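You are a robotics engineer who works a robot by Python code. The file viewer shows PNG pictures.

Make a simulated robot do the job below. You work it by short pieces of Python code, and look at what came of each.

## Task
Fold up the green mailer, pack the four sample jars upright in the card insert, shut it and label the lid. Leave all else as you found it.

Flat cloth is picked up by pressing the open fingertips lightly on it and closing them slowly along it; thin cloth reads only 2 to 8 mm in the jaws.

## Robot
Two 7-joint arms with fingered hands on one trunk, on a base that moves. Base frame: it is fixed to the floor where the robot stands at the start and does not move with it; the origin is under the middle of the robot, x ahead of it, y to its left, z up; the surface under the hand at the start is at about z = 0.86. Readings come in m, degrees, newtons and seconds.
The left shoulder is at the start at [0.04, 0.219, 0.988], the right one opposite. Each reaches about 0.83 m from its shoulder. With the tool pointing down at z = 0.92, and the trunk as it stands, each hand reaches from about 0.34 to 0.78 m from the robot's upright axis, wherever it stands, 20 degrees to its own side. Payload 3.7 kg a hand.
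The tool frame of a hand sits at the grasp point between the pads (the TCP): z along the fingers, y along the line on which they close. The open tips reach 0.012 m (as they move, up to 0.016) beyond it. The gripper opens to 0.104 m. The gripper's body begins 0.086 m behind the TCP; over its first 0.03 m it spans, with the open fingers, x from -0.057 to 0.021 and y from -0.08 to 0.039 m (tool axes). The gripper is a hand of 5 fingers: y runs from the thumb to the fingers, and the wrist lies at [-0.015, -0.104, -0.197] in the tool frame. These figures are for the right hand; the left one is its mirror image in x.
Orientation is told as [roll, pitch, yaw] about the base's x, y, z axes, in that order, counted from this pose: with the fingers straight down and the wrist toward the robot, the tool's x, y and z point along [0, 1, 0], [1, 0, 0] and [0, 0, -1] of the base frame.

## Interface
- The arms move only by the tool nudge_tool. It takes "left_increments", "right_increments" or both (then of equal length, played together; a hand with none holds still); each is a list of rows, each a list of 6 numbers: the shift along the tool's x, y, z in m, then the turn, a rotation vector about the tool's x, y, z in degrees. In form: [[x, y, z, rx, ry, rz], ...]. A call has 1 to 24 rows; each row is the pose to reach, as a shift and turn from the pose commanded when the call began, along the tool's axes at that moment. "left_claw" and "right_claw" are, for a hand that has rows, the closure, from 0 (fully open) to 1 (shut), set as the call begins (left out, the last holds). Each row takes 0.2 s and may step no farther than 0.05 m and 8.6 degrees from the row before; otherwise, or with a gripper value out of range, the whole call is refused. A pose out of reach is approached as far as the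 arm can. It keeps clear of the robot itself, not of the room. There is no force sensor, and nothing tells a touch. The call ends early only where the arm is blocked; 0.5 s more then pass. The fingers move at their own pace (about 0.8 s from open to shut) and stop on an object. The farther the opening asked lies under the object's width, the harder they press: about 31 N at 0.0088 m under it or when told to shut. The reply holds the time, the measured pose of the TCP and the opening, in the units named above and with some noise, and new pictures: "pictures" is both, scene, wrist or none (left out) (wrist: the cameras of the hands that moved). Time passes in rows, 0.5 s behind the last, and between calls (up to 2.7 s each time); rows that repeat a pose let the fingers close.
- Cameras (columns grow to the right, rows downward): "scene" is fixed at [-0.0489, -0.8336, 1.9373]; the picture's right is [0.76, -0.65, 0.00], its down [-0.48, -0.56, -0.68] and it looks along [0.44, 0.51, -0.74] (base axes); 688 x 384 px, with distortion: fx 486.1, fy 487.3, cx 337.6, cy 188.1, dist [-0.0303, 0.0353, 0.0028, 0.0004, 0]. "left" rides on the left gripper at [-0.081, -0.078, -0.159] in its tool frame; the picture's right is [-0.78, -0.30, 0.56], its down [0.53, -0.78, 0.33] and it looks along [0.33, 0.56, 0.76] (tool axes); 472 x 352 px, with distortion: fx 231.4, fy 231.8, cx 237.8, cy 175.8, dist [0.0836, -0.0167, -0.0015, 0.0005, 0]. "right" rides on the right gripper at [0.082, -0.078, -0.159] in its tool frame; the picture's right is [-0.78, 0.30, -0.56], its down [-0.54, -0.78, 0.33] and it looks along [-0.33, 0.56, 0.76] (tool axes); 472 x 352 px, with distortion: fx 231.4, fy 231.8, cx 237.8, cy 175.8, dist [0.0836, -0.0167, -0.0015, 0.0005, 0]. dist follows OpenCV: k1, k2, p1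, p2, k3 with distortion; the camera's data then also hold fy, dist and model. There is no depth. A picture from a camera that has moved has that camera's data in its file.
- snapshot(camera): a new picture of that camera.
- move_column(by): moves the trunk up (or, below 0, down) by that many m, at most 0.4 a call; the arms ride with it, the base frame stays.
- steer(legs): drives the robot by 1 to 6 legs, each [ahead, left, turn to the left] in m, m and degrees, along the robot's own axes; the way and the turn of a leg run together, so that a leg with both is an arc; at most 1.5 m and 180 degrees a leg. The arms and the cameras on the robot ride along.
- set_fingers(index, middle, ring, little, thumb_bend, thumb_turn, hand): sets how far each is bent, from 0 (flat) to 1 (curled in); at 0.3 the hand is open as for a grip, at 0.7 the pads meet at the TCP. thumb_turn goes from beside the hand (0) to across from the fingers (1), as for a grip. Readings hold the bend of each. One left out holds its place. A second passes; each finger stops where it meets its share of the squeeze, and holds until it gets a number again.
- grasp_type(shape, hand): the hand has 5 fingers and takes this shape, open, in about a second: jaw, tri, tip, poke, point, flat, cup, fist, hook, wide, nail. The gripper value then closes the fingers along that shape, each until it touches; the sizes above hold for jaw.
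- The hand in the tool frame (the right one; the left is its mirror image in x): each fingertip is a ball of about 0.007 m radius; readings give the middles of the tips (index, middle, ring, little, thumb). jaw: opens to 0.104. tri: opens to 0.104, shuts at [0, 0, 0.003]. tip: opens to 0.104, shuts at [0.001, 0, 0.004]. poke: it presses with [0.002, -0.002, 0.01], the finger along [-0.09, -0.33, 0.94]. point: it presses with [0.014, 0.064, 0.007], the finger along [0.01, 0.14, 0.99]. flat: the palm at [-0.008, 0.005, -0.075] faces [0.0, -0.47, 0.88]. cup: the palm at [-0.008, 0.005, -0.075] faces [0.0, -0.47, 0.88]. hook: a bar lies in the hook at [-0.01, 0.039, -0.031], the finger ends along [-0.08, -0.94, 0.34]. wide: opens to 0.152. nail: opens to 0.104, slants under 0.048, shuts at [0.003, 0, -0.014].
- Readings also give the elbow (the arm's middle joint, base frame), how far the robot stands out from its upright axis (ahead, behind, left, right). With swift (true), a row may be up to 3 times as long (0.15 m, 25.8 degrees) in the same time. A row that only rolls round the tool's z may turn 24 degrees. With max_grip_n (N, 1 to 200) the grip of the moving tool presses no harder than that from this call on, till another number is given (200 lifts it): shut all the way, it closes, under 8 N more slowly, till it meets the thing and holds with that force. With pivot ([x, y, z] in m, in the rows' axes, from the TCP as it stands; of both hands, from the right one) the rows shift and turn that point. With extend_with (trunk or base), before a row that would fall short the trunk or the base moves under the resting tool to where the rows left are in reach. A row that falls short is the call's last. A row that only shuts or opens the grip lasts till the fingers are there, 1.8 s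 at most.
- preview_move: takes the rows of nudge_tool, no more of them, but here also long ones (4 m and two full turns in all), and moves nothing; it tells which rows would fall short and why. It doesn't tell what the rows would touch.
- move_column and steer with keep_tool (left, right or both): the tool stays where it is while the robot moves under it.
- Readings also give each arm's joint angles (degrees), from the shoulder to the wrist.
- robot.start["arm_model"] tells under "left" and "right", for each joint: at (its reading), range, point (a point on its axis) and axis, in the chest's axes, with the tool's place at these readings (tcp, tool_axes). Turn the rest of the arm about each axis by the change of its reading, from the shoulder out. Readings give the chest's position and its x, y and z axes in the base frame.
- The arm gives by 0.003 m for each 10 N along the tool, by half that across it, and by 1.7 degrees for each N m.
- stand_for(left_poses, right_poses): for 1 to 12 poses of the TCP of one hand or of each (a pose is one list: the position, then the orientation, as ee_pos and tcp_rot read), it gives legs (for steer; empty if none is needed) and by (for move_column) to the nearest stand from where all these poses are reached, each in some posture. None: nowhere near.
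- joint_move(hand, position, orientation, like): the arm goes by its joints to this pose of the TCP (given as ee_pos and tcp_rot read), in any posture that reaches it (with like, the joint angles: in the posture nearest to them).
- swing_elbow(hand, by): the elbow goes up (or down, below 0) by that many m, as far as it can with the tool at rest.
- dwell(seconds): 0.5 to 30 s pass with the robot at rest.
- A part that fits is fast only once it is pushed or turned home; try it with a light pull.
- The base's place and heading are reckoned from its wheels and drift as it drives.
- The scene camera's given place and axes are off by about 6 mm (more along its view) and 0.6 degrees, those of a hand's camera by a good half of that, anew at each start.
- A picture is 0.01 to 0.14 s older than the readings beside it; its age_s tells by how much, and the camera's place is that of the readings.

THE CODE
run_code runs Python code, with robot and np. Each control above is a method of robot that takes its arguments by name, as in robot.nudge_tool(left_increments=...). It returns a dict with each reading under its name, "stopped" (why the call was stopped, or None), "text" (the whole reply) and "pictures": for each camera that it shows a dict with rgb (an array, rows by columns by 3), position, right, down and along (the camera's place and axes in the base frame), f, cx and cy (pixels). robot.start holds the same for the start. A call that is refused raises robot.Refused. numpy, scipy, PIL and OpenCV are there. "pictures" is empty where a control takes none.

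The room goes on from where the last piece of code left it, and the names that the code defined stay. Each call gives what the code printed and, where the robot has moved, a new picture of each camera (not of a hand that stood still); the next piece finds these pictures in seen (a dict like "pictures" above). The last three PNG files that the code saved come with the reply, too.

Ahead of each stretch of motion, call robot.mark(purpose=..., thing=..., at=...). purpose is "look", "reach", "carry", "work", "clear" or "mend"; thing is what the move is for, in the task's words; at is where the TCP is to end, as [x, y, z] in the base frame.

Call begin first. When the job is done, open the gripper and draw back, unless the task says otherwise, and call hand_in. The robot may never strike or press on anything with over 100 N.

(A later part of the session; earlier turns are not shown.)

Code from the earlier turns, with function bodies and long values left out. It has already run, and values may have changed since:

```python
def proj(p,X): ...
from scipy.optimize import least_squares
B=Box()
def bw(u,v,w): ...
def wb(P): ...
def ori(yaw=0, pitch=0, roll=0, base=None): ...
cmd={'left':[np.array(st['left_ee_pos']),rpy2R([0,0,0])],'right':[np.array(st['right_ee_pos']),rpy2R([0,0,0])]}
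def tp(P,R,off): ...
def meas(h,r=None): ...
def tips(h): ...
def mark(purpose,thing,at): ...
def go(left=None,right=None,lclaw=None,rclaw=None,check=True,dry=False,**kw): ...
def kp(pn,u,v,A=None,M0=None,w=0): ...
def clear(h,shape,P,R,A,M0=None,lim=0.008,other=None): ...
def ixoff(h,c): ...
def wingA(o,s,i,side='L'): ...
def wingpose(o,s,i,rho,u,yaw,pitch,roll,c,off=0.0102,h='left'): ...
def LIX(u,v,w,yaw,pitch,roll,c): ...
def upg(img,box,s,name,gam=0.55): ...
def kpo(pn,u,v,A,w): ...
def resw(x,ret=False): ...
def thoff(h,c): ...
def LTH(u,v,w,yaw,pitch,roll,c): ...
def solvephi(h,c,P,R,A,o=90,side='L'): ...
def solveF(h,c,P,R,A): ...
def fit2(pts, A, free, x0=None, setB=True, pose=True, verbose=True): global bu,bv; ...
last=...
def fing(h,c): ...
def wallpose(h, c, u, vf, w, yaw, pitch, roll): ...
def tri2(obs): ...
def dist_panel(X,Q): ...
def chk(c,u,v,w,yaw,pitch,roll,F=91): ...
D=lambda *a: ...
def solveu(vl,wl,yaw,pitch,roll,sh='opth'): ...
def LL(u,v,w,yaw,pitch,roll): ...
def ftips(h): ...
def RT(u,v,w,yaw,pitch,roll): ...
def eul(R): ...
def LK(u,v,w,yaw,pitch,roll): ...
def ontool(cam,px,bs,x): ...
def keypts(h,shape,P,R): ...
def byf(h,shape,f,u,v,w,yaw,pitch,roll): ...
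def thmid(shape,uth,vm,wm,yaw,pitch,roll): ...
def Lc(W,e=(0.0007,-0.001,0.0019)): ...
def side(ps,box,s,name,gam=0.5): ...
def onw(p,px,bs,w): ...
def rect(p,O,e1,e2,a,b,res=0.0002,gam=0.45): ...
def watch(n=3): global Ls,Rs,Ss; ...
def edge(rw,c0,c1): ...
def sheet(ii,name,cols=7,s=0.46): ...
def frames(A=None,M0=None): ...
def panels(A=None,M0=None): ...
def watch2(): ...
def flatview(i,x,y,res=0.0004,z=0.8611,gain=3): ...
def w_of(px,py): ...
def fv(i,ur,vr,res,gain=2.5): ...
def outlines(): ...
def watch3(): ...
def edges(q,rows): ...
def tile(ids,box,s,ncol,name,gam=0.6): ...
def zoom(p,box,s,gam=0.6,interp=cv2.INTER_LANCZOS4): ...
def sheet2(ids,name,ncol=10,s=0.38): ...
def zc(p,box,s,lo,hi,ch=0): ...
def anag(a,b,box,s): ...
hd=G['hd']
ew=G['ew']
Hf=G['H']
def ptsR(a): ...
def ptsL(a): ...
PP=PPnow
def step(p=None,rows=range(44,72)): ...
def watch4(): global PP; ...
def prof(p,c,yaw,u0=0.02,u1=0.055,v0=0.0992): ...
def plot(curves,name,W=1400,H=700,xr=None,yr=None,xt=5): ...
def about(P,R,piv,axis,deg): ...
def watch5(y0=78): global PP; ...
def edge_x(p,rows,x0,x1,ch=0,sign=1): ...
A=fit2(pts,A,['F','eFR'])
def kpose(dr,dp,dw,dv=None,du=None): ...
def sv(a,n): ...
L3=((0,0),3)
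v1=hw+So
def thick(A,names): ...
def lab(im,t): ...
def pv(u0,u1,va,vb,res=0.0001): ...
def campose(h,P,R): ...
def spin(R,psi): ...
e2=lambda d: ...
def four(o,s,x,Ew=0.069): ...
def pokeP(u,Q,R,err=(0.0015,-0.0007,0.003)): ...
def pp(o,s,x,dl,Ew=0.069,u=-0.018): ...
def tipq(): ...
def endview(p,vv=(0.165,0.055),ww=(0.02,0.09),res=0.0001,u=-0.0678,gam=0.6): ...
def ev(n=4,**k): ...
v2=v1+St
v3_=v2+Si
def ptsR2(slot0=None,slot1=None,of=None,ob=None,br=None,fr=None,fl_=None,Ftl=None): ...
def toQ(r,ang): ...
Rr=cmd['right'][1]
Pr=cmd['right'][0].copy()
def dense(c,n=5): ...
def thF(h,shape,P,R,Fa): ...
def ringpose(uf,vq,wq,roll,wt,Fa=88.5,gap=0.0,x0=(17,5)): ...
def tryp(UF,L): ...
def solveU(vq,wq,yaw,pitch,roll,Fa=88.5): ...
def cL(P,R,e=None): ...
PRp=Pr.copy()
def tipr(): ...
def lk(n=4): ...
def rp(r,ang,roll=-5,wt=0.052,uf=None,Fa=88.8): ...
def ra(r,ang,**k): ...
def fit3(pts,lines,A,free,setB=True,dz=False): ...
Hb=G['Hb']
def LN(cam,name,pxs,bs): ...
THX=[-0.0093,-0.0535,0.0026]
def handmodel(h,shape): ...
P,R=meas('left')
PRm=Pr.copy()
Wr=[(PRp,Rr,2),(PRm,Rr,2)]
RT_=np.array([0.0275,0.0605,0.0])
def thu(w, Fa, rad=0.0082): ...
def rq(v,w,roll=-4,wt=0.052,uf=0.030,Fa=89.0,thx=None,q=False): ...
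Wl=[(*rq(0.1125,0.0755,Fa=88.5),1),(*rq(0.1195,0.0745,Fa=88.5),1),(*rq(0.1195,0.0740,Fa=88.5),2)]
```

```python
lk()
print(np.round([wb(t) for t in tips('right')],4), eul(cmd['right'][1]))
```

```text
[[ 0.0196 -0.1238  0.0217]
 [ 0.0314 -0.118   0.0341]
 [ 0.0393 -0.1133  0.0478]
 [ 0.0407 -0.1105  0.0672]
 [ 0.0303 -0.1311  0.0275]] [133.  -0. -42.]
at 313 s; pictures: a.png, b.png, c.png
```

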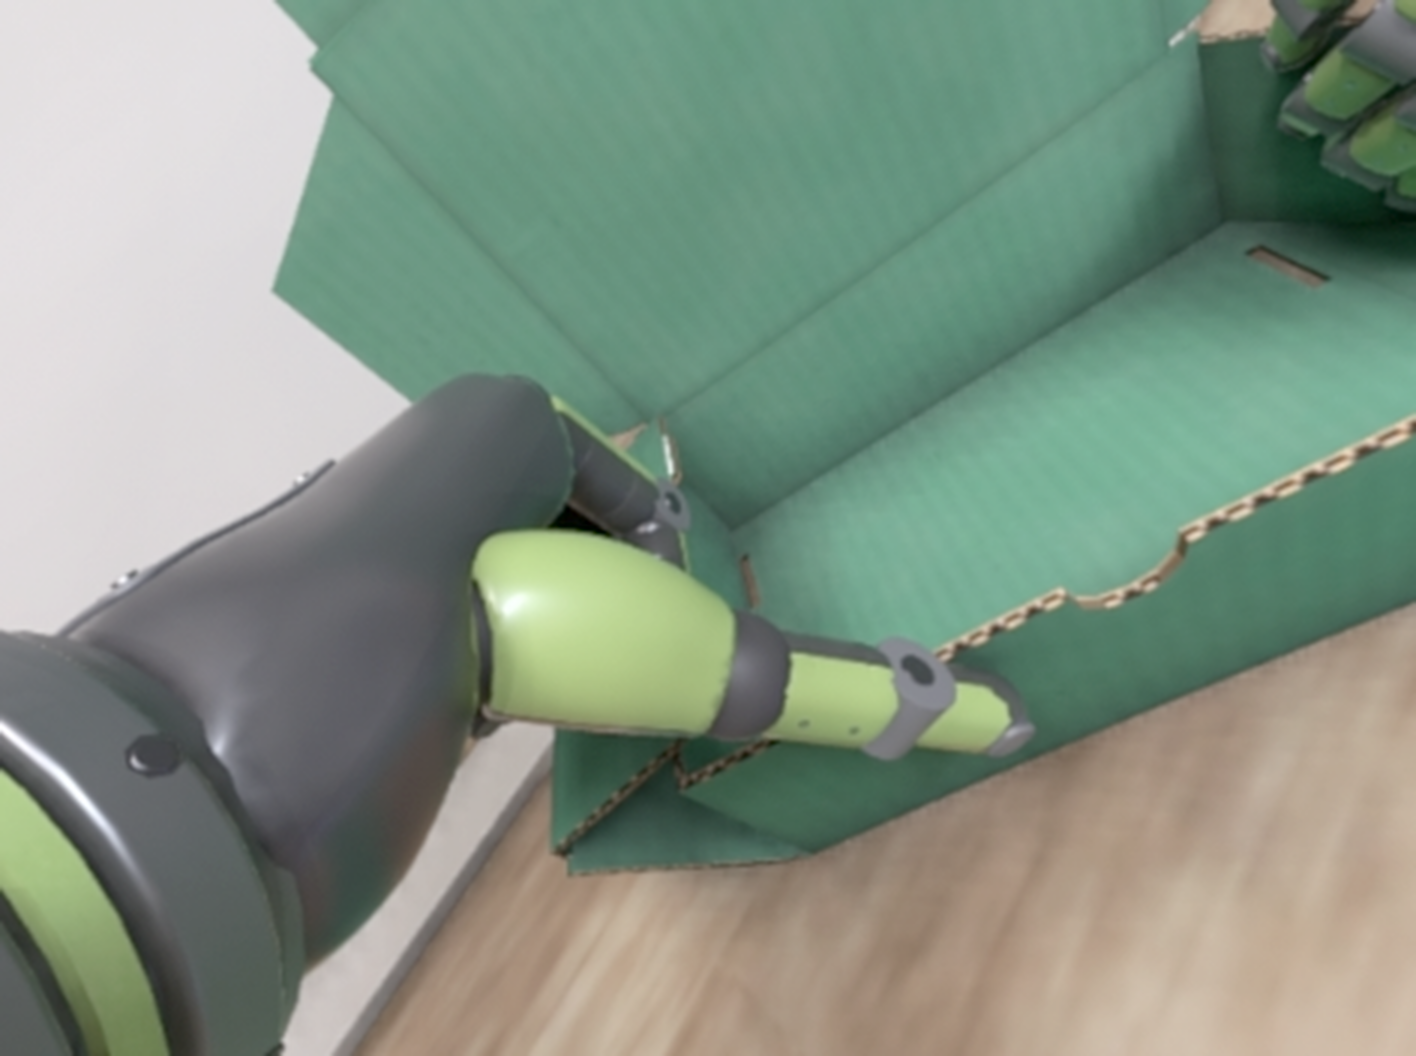

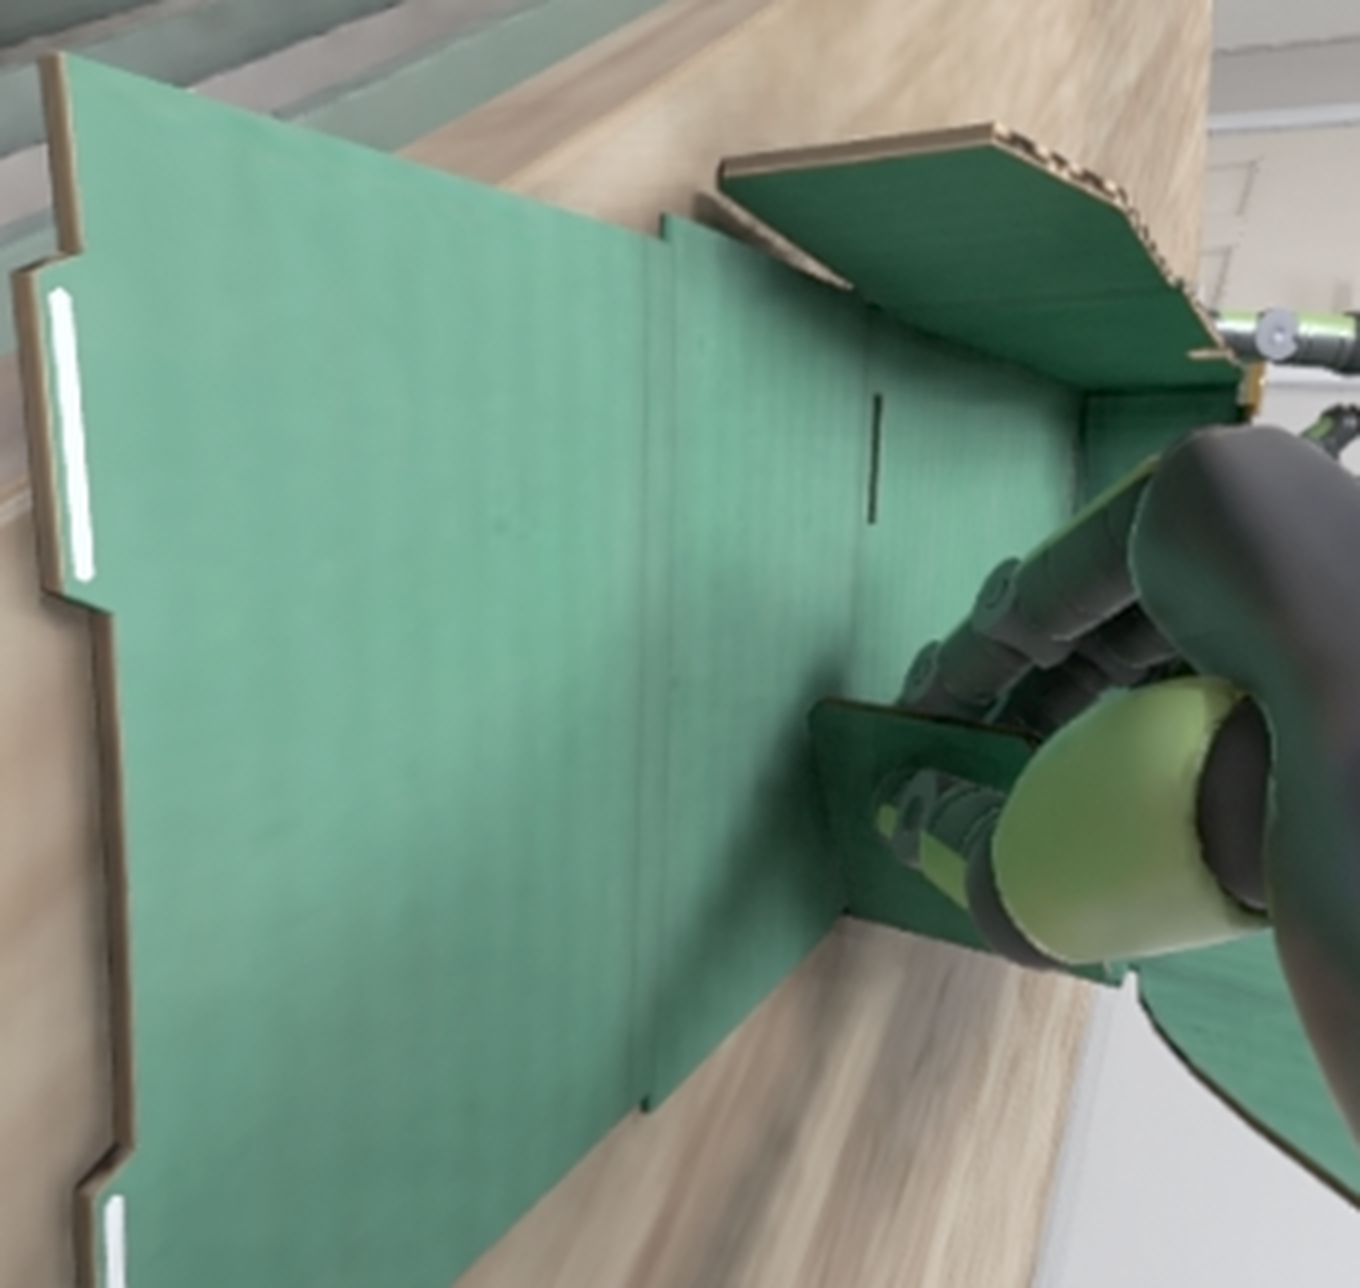

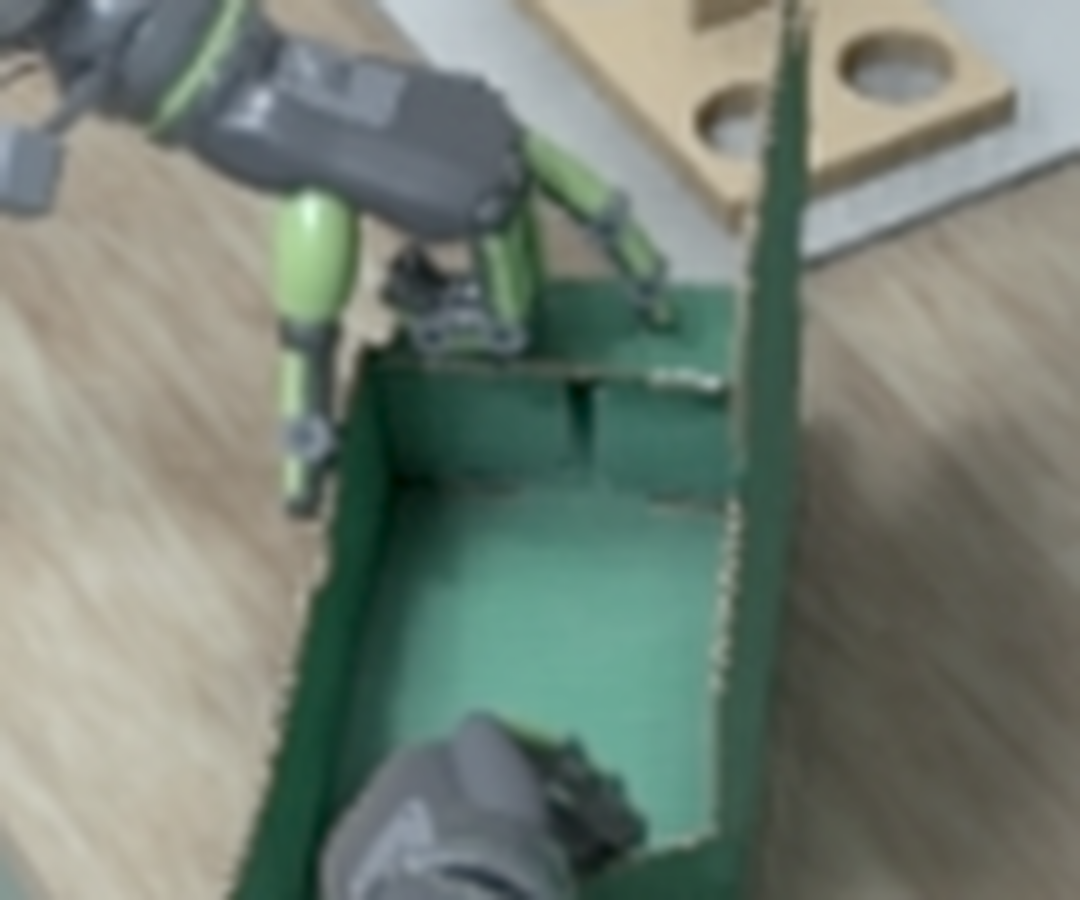

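```python
ptsL_=[('left','base',0.023,0.1012,0,(757,604),L3),('left','base',0.053,0.1012,0,(745,557),L3),('left','base',0.053,-0.1012,0,(1255,250),L3),('left','base',0.023,-0.1012,0,(1323,281),L3),
('left','F',-hd-Hf,0.011,-0.0015,(1063,597),L3),('left','F',-hd-Hf,-0.011,-0.0015,(1186,533),L3),('left','F',-hd-Hf,ew,-0.0015,(682,783),L3),('left','oL',-0.0722,v1,-0.0015,(570,872),L3),('left','iL',-0.0678,v2,-0.003,(556,852),L3),('left','iL',0.0652,v3_,-0.0015,(661,421),L3),('left','K',hd+Hb,-ew,0,(1197,33),L3)]
lnL=[LN('left','Kbot',[(760,514),(1000,360),(1210,230)],L3),LN('left','Ktop',[(680,406),(930,217),(1160,55)],L3),LN('left','Fbot_out',[(850,841),(1100,733),(1400,606)],L3),LN('left','Ftop',[(1000,627),(1400,428)],L3)]
A2=fit3(ptsL_,lnL,A,['F','K','oL','iL'],setB=False,dz=True)
A2=fit3(ptsL_,lnL,A,['F','K','oL','iL'],setB=True); A.update(A2); tipr()
print(np.round([wb(t) for t in tips('right')],4), eul(cmd['right'][1]))
pr=ptsR2((879,395),(871,522),(672,215),(650,1107),(845,915),None,(1086,390),None)
_=fit3(pr,[],A,[],setB=False,dz=True)
# ear angle from its tip as seen by the right camera
for th in (45,50,55,60): print(th,np.round((np.ravel(proj(PP['right'],kp('eKR',hd+0.0039,-0.1715,dict(A,eKR=th),w=-0.0015)))-[0,30])*4))
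```

```text
d [1.8 0.5] -1.74 dz 2.2 {'F': 85.7, 'K': 89.3, 'oL': 44.9, 'iL': 66.1} res [0.4 1.2 1.8 0.6 1.8 0.7 0.8 1.4 1.3 0.3 0.8] [ 0.2  1.3  1.  -0.5  1.7  0.4 -0.6 -0.4  0.5 -0.7  0.6] B [ 0.5692 -0.0332  0.8633] -46.56
d [ 2.4 -0.5] -2.01 dz 0.0 {'F': 85.6, 'K': 87.5, 'oL': 43.5, 'iL': 65.6} res [1.1 1.4 1.2 1.8 1.2 1.9 2.2 2.  1.2 0.4 1.5] [ 0.6  2.   1.8 -0.4  2.1  0.8 -1.2 -0.7  0.6 -0.3  1.3] B [ 0.5698 -0.0343  0.8611] -46.83
ring [0.0224 0.1222 0.072 ] r 0.0749 ang 78.8 thumb [-0.0849  0.0446  0.0528]
[[ 0.0219 -0.1244  0.0217]
 [ 0.0335 -0.1181  0.0341]
 [ 0.0412 -0.1133  0.0478]
 [ 0.0426 -0.1104  0.0672]
 [ 0.0329 -0.1314  0.0275]] [135.  -0. -42.]
d [-0.6 -0.8] 0.45 dz -0.3 {} res [1.1 0.4 0.2 0.5 1.9 1.1] [] B [ 0.5692 -0.035   0.8608] -46.38
45 [768. 774.]
50 [782. 748.]
55 [796. 723.]
60 [809. 702.]
at 313 s; pictures: none, as the robot has not moved
```

```python
B.c=np.array([0.5692,-0.0338,0.8611]); B.yaw=-46.5; A.update(F=85.7,K=89.3,oL=45,iL=66,eKR=61)
THX[:]=np.array(last['left_fingertips'][4])+[-0.008,0.001,-0.002]
EL=np.array([0.002,-0.0007,0.0022])
Wl=[(*rq(0.115,0.0755,uf=0.026,Fa=88),1),(*rq(0.107,0.0745,uf=0.026,Fa=88),1),(*rq(0.106,0.069,uf=0.026,Fa=88,wt=0.049),1)]
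PRd=PRm.copy(); PRd[2]=B.c[2]+0.0132-0.009
print(clear('right',0.9,PRd+[0,0,0.009],Rr,A,lim=0.01))
mark('mend','ears of the mailer',Wl[-1][0])
go(left=Wl); tipr(); print(last['left_fingertips'][4]); lk(2)
```

```text
(0.115, 0.0755) [ 0.9 18.1] thv 0.032
(0.107, 0.0745) [ 1.  17.6] thv 0.023
(0.106, 0.069) [ 1.4 16.3] thv 0.022
[(-3, 'index11', 'oR'), (-1, 'thumb15', 'eKR'), (0, 'index11', 'table'), (2, 'thumb15', 'oR'), (3, 'index11', 'base'), (5, 'index11', 'eKR'), (5, 'thumb15', 'table'), (8, 'middle11', 'base'), (8, 'middle11', 'oR'), (9, 'middle11', 'eKR')]
left tcp [0.6019 0.0402 0.9198] box [-0.0312  0.0747  0.0587] err mm [ 2.7 -3.1  7. ] deg [ 0.3 -0.8 -0.3] gap 0.0639 bend [0.95, 0.95, 0.29, 0.95, 0.33, 0.54] q [ 62  19 -42  69  58 -57  -5]
ring [0.0278 0.1058 0.0745] r 0.076 ang 91.4 thumb [-0.0815  0.0097  0.0621]
[-0.065, -0.0483, -0.0143]
at 314 s; pictures: scene, left, a.png, b.png, c.png
```

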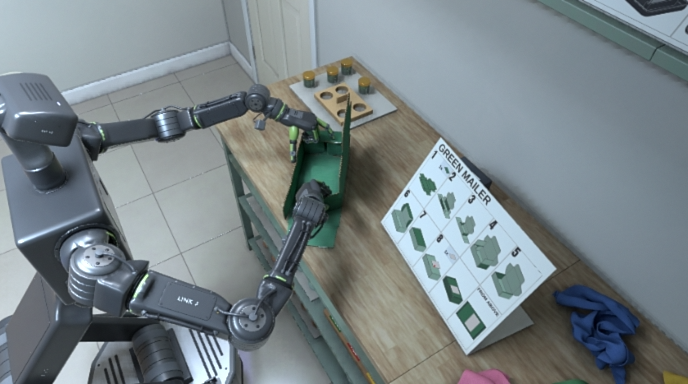

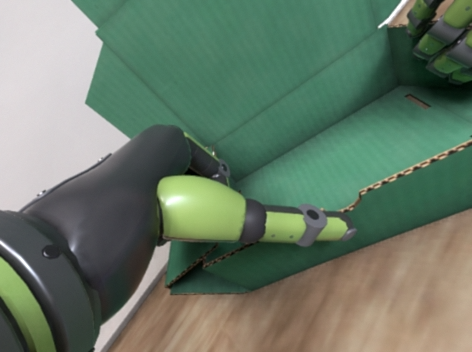

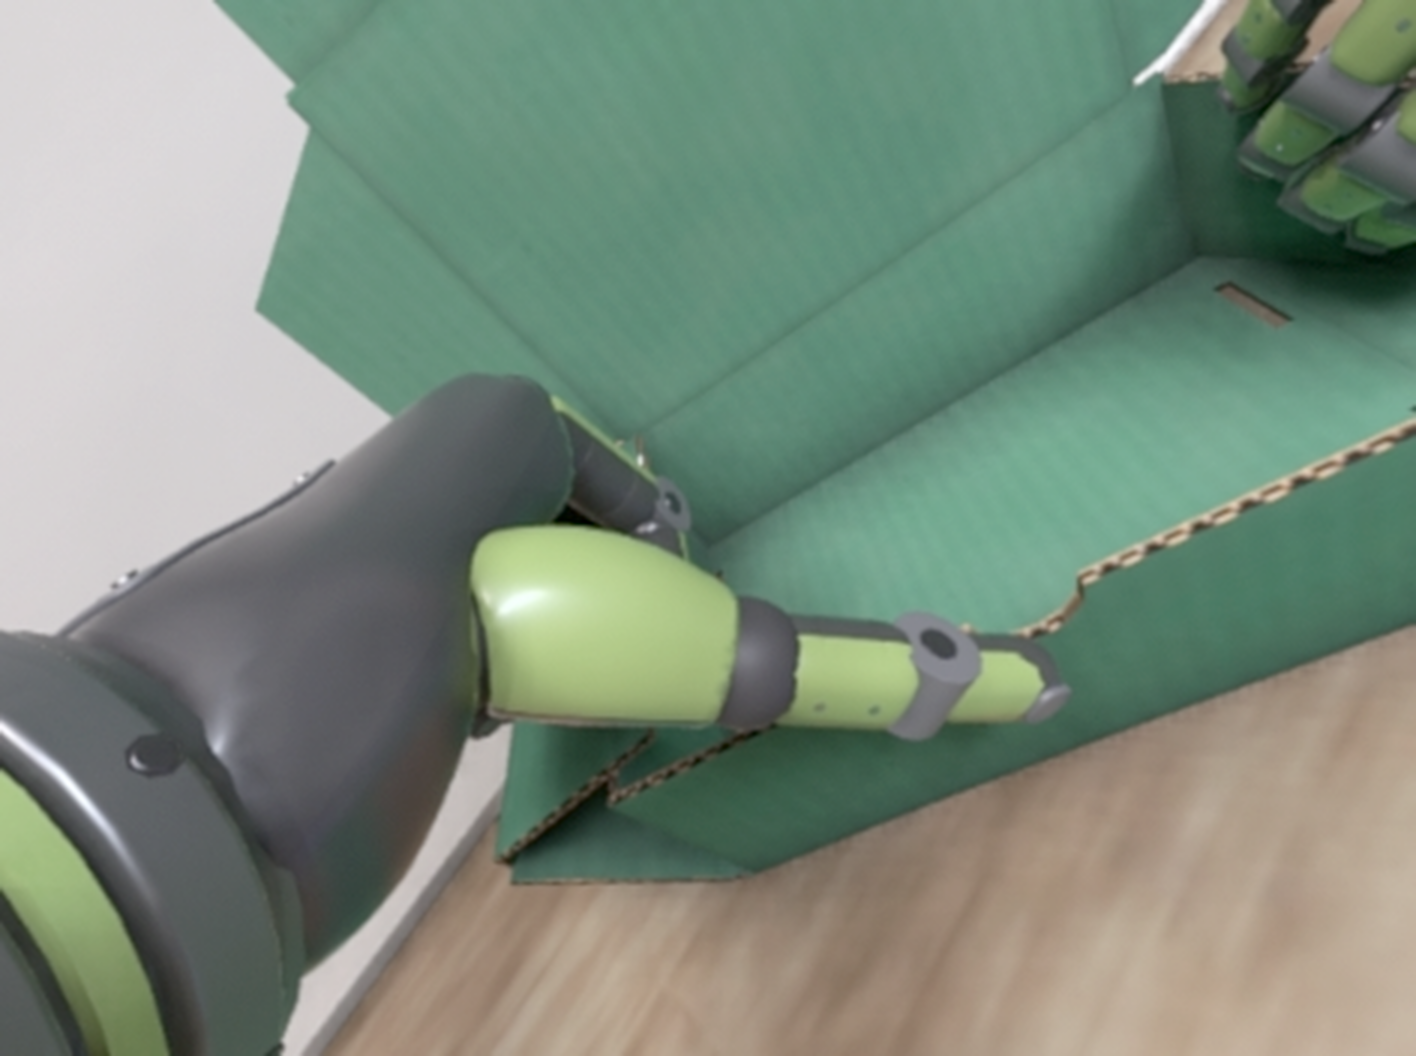

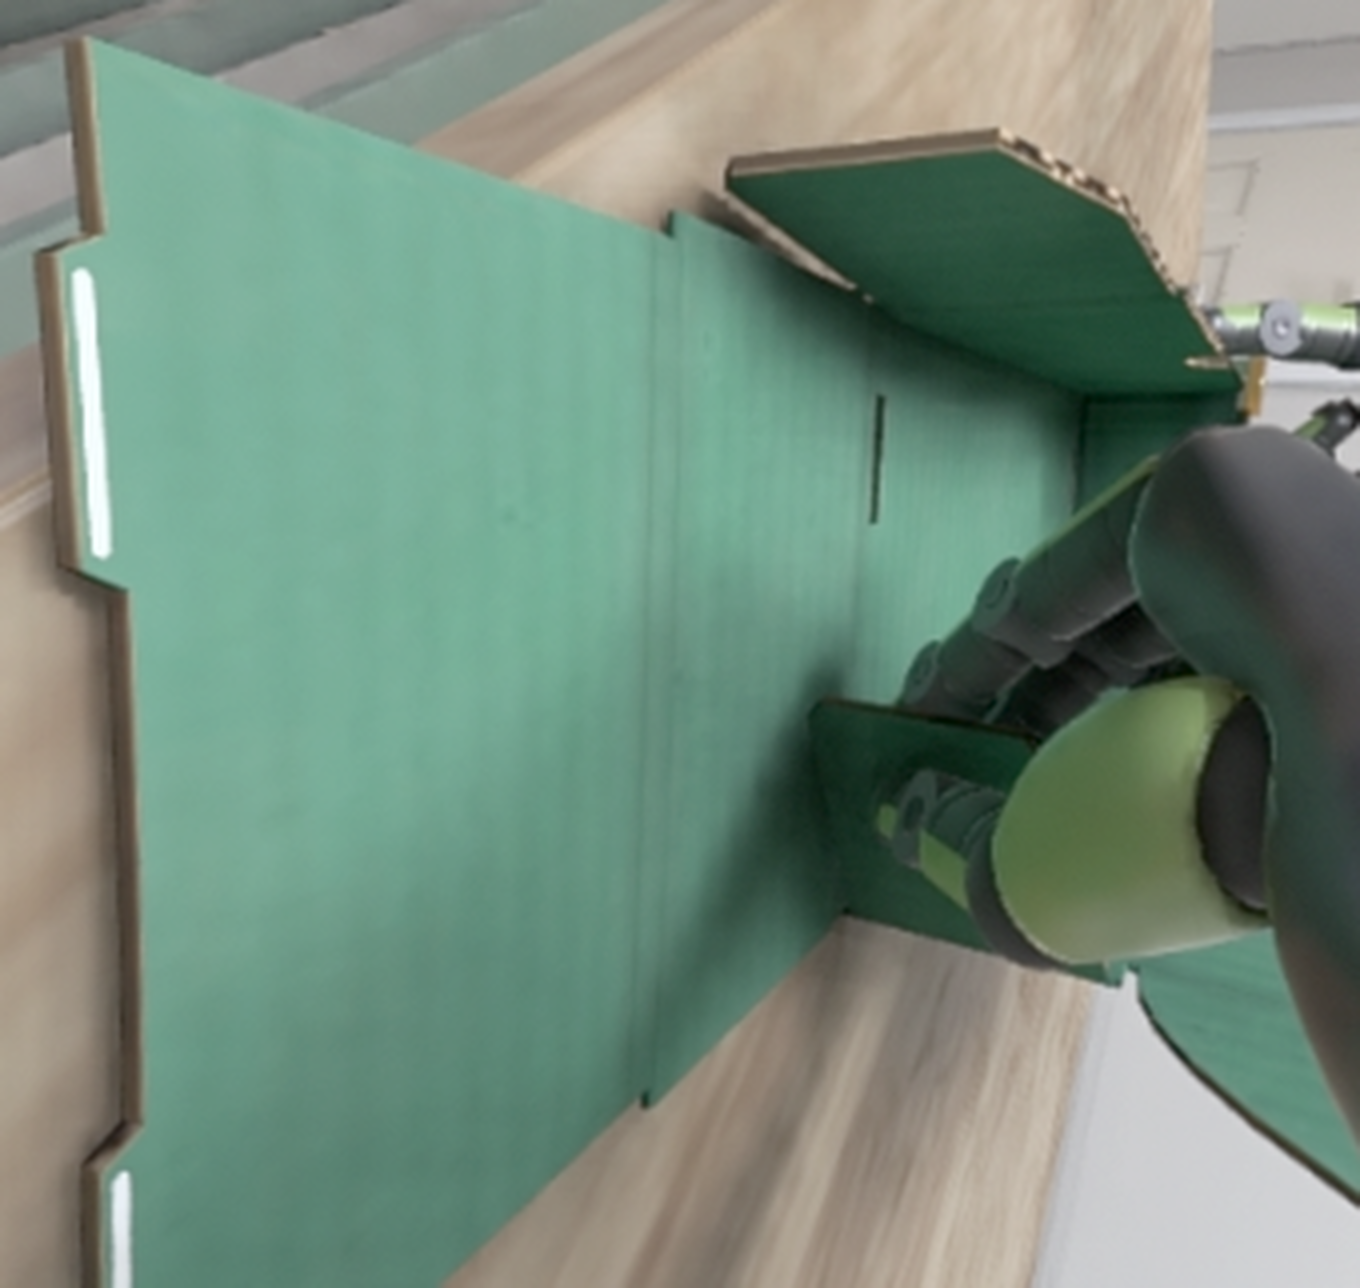

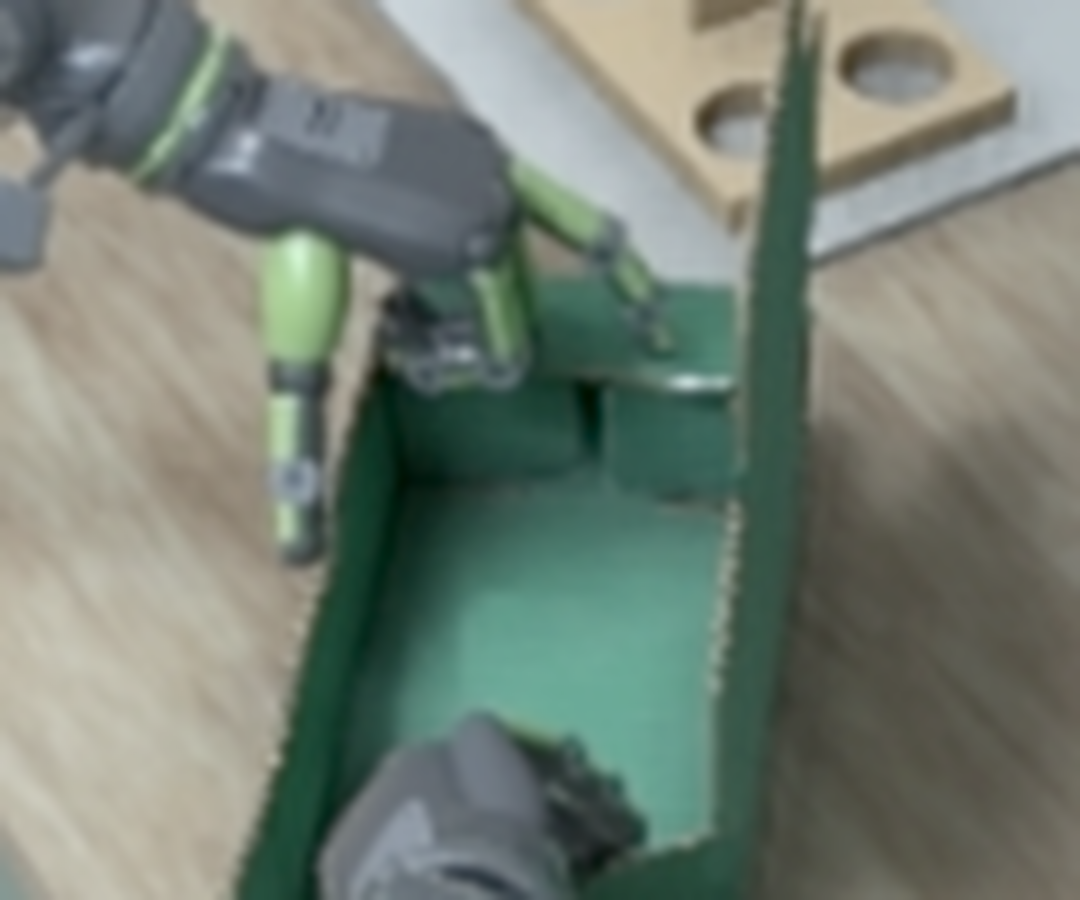

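```python
PRg=PRm.copy(); PRg[2]=B.c[2]+0.0160
mark('mend','back right ear of the mailer',PRg)
go(right=[(PRm,Rr,1),(PRg,Rr,2)],rclaw=0.9)
print(np.round([wb(t) for t in tips('right')],4)); lk(2)
```

```text
right tcp [ 0.495  -0.1385  0.8782] box [ 0.0249 -0.1259  0.0171] err mm [0.6 0.3 1.1] deg [ 0.1 -0.  -0.1] gap 0.0117 bend [0.66, 0.66, 0.66, 0.66, 0.65, 1.0] q [ 65  43 -67  89  90 -43 -79]
[[ 0.015  -0.1191  0.0101]
 [ 0.024  -0.1093  0.0214]
 [ 0.03   -0.1021  0.0355]
 [ 0.0304 -0.0993  0.0543]
 [ 0.036  -0.1338  0.0153]]
at 316 s; pictures: scene, right, a.png, b.png, c.png
```

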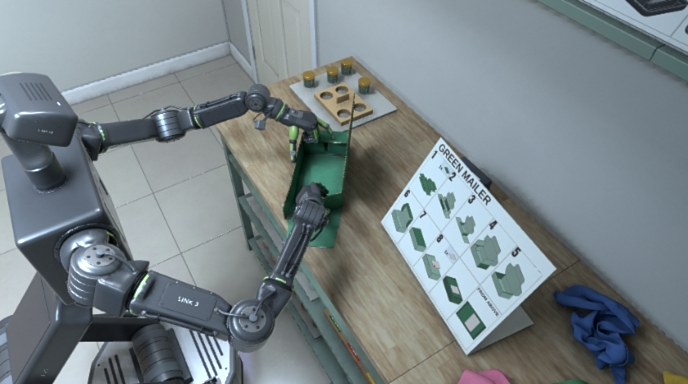

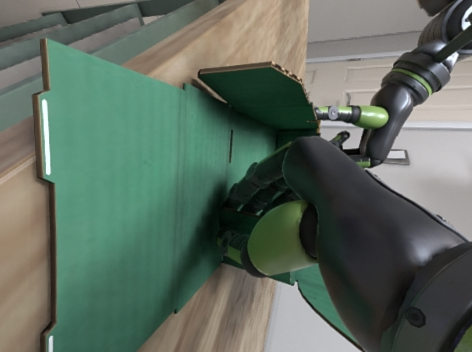

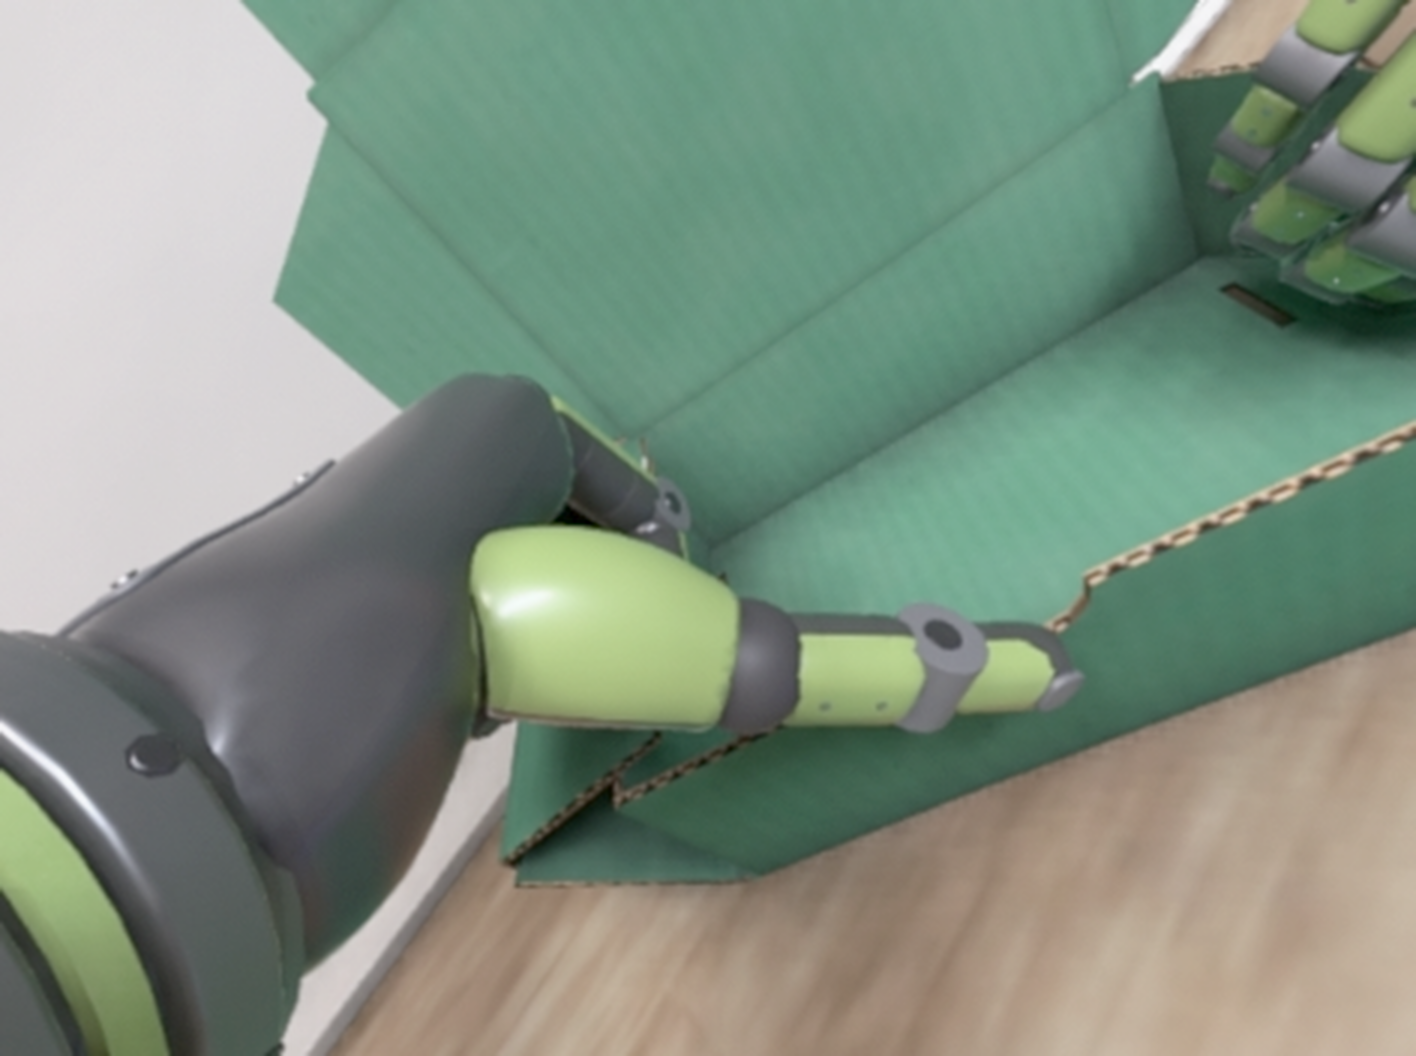

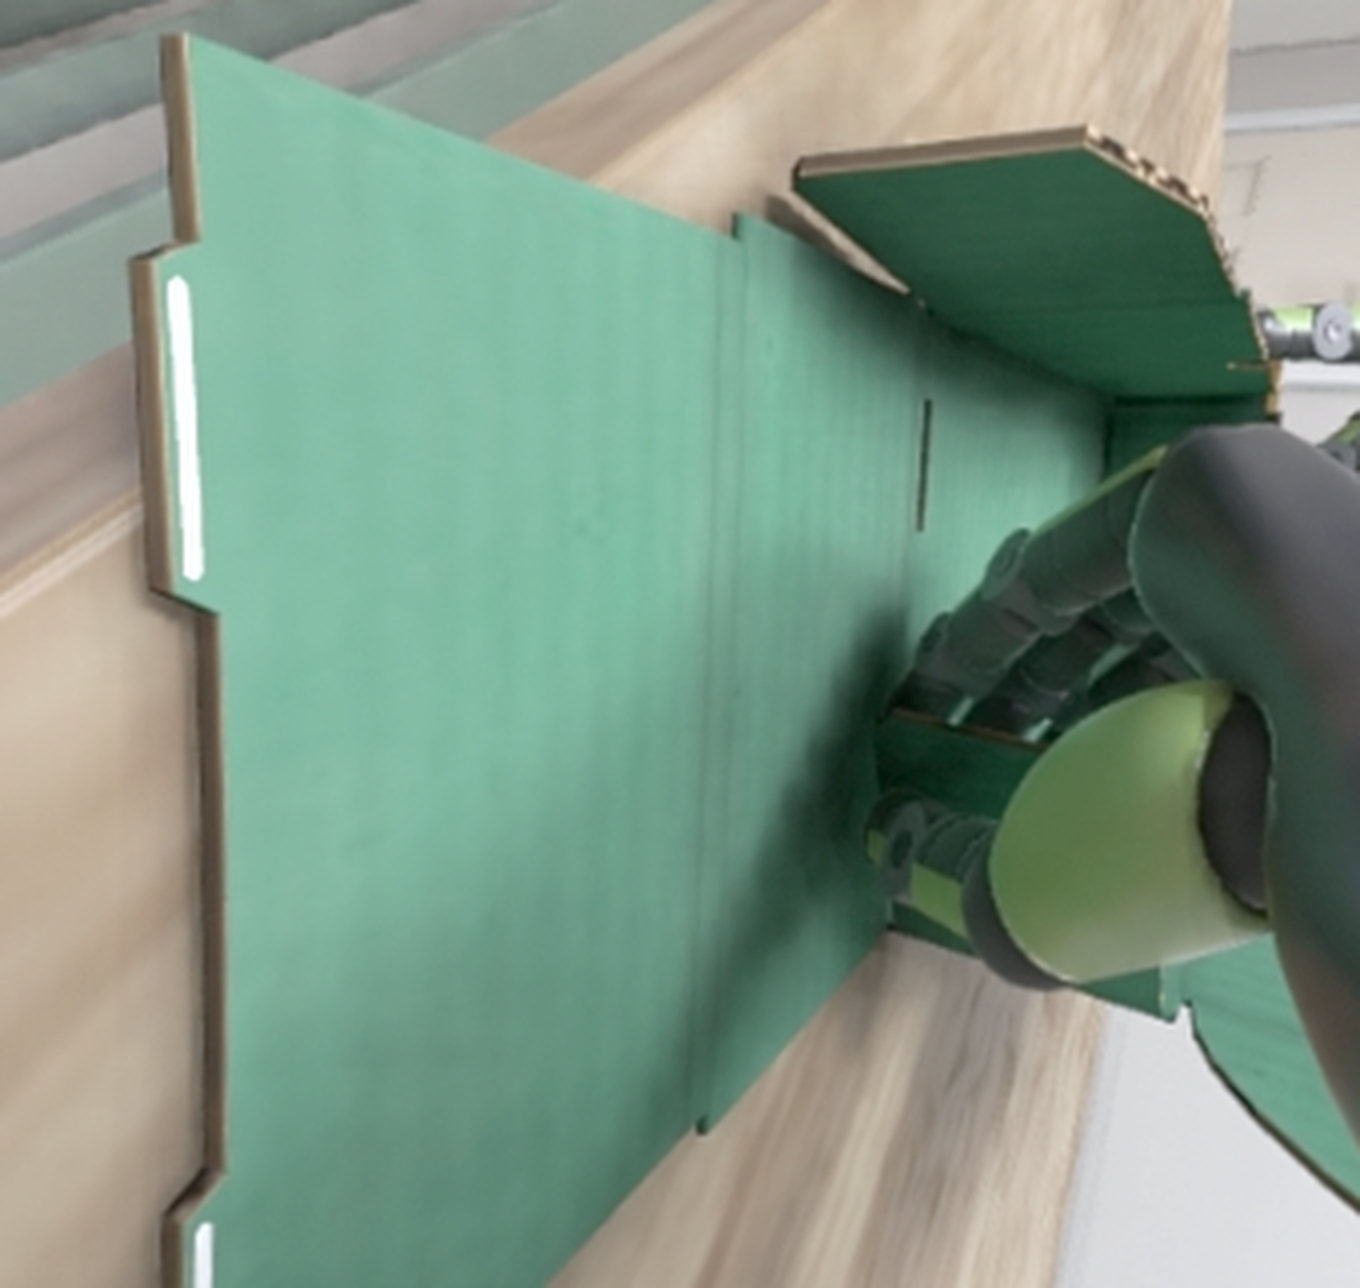

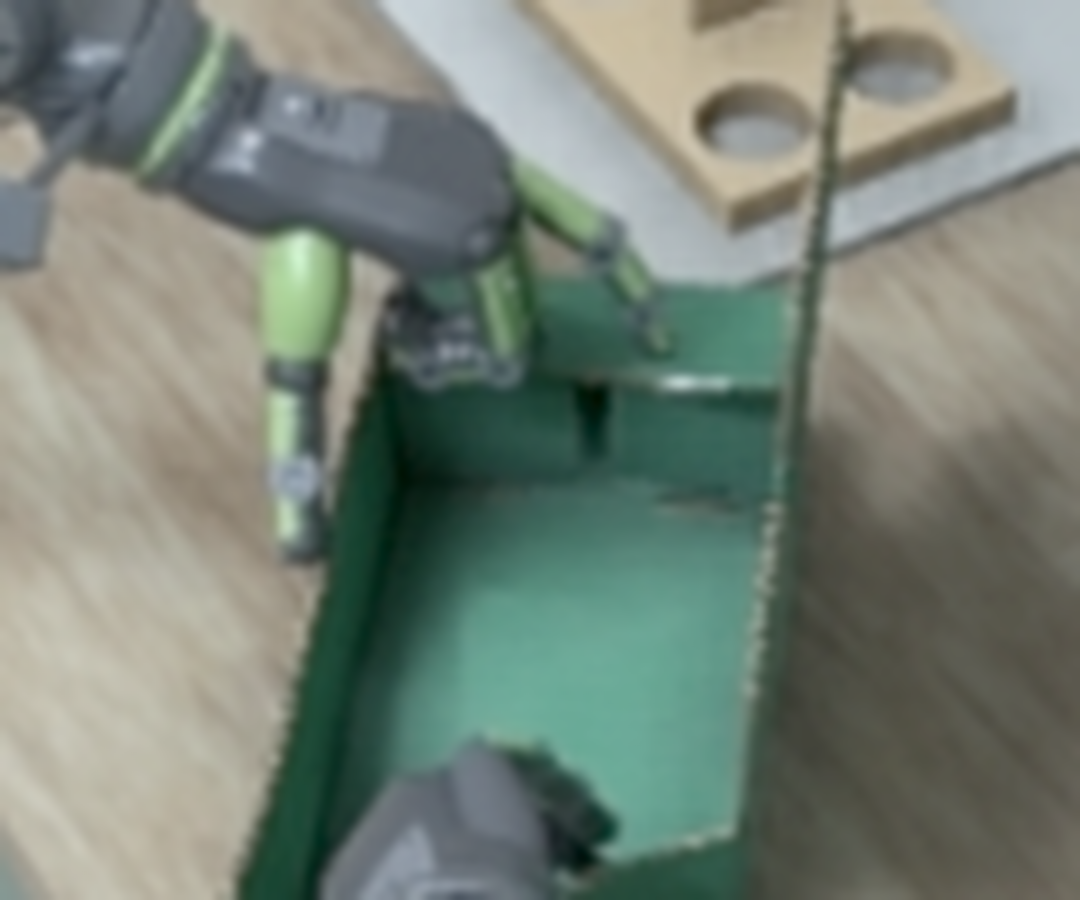

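```python
PRg2=PRg-[0,0,0.0019]
go(right=[(PRg2,Rr,1)])
go(right=[(PRg2,Rr,1)],rclaw=1.0)
print(np.round([wb(t) for t in tips('right')],4))
PRd=PRg2-[0,0,0.0095]
mark('work','floor of the mailer',PRd)
go(right=[(PRd,Rr,2)])
print(np.round([wb(t) for t in tips('right')],4)); lk(3)
```

```text
right tcp [ 0.4948 -0.1383  0.8778] box [ 0.0246 -0.1259  0.0167] err mm [0.3 0.3 2.6] deg [ 0.1 -0.  -0.2] gap 0.0117 bend [0.67, 0.66, 0.66, 0.66, 0.65, 1.0] q [ 65  43 -67  89  90 -43 -79]
right tcp [ 0.4951 -0.137   0.8786] box [ 0.0239 -0.1248  0.0175] err mm [-0.4  1.4  3.4] deg [ 0.3 -0.  -0.2] gap 0.0021 bend [0.69, 0.71, 0.71, 0.71, 0.69, 1.0] q [ 65  43 -67  89  90 -43 -79]
[[ 0.0174 -0.1203  0.0107]
 [ 0.0281 -0.1155  0.0233]
 [ 0.0356 -0.1089  0.0359]
 [ 0.0369 -0.1044  0.0554]
 [ 0.029  -0.1294  0.0159]]
right tcp [ 0.4941 -0.1382  0.877 ] box [ 0.024  -0.1263  0.0159] err mm [-0.3 -0.2 11.3] deg [ 0.8  0.1 -0.2] gap 0.0002 bend [0.69, 0.71, 0.71, 0.71, 0.69, 1.0] q [ 64  43 -67  88  91 -42 -80]
[[ 0.0185 -0.121   0.0102]
 [ 0.0277 -0.1163  0.022 ]
 [ 0.0368 -0.1109  0.0343]
 [ 0.039  -0.1069  0.0538]
 [ 0.0278 -0.1299  0.0151]]
at 318 s; pictures: scene, right, a.png, b.png, c.png
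```

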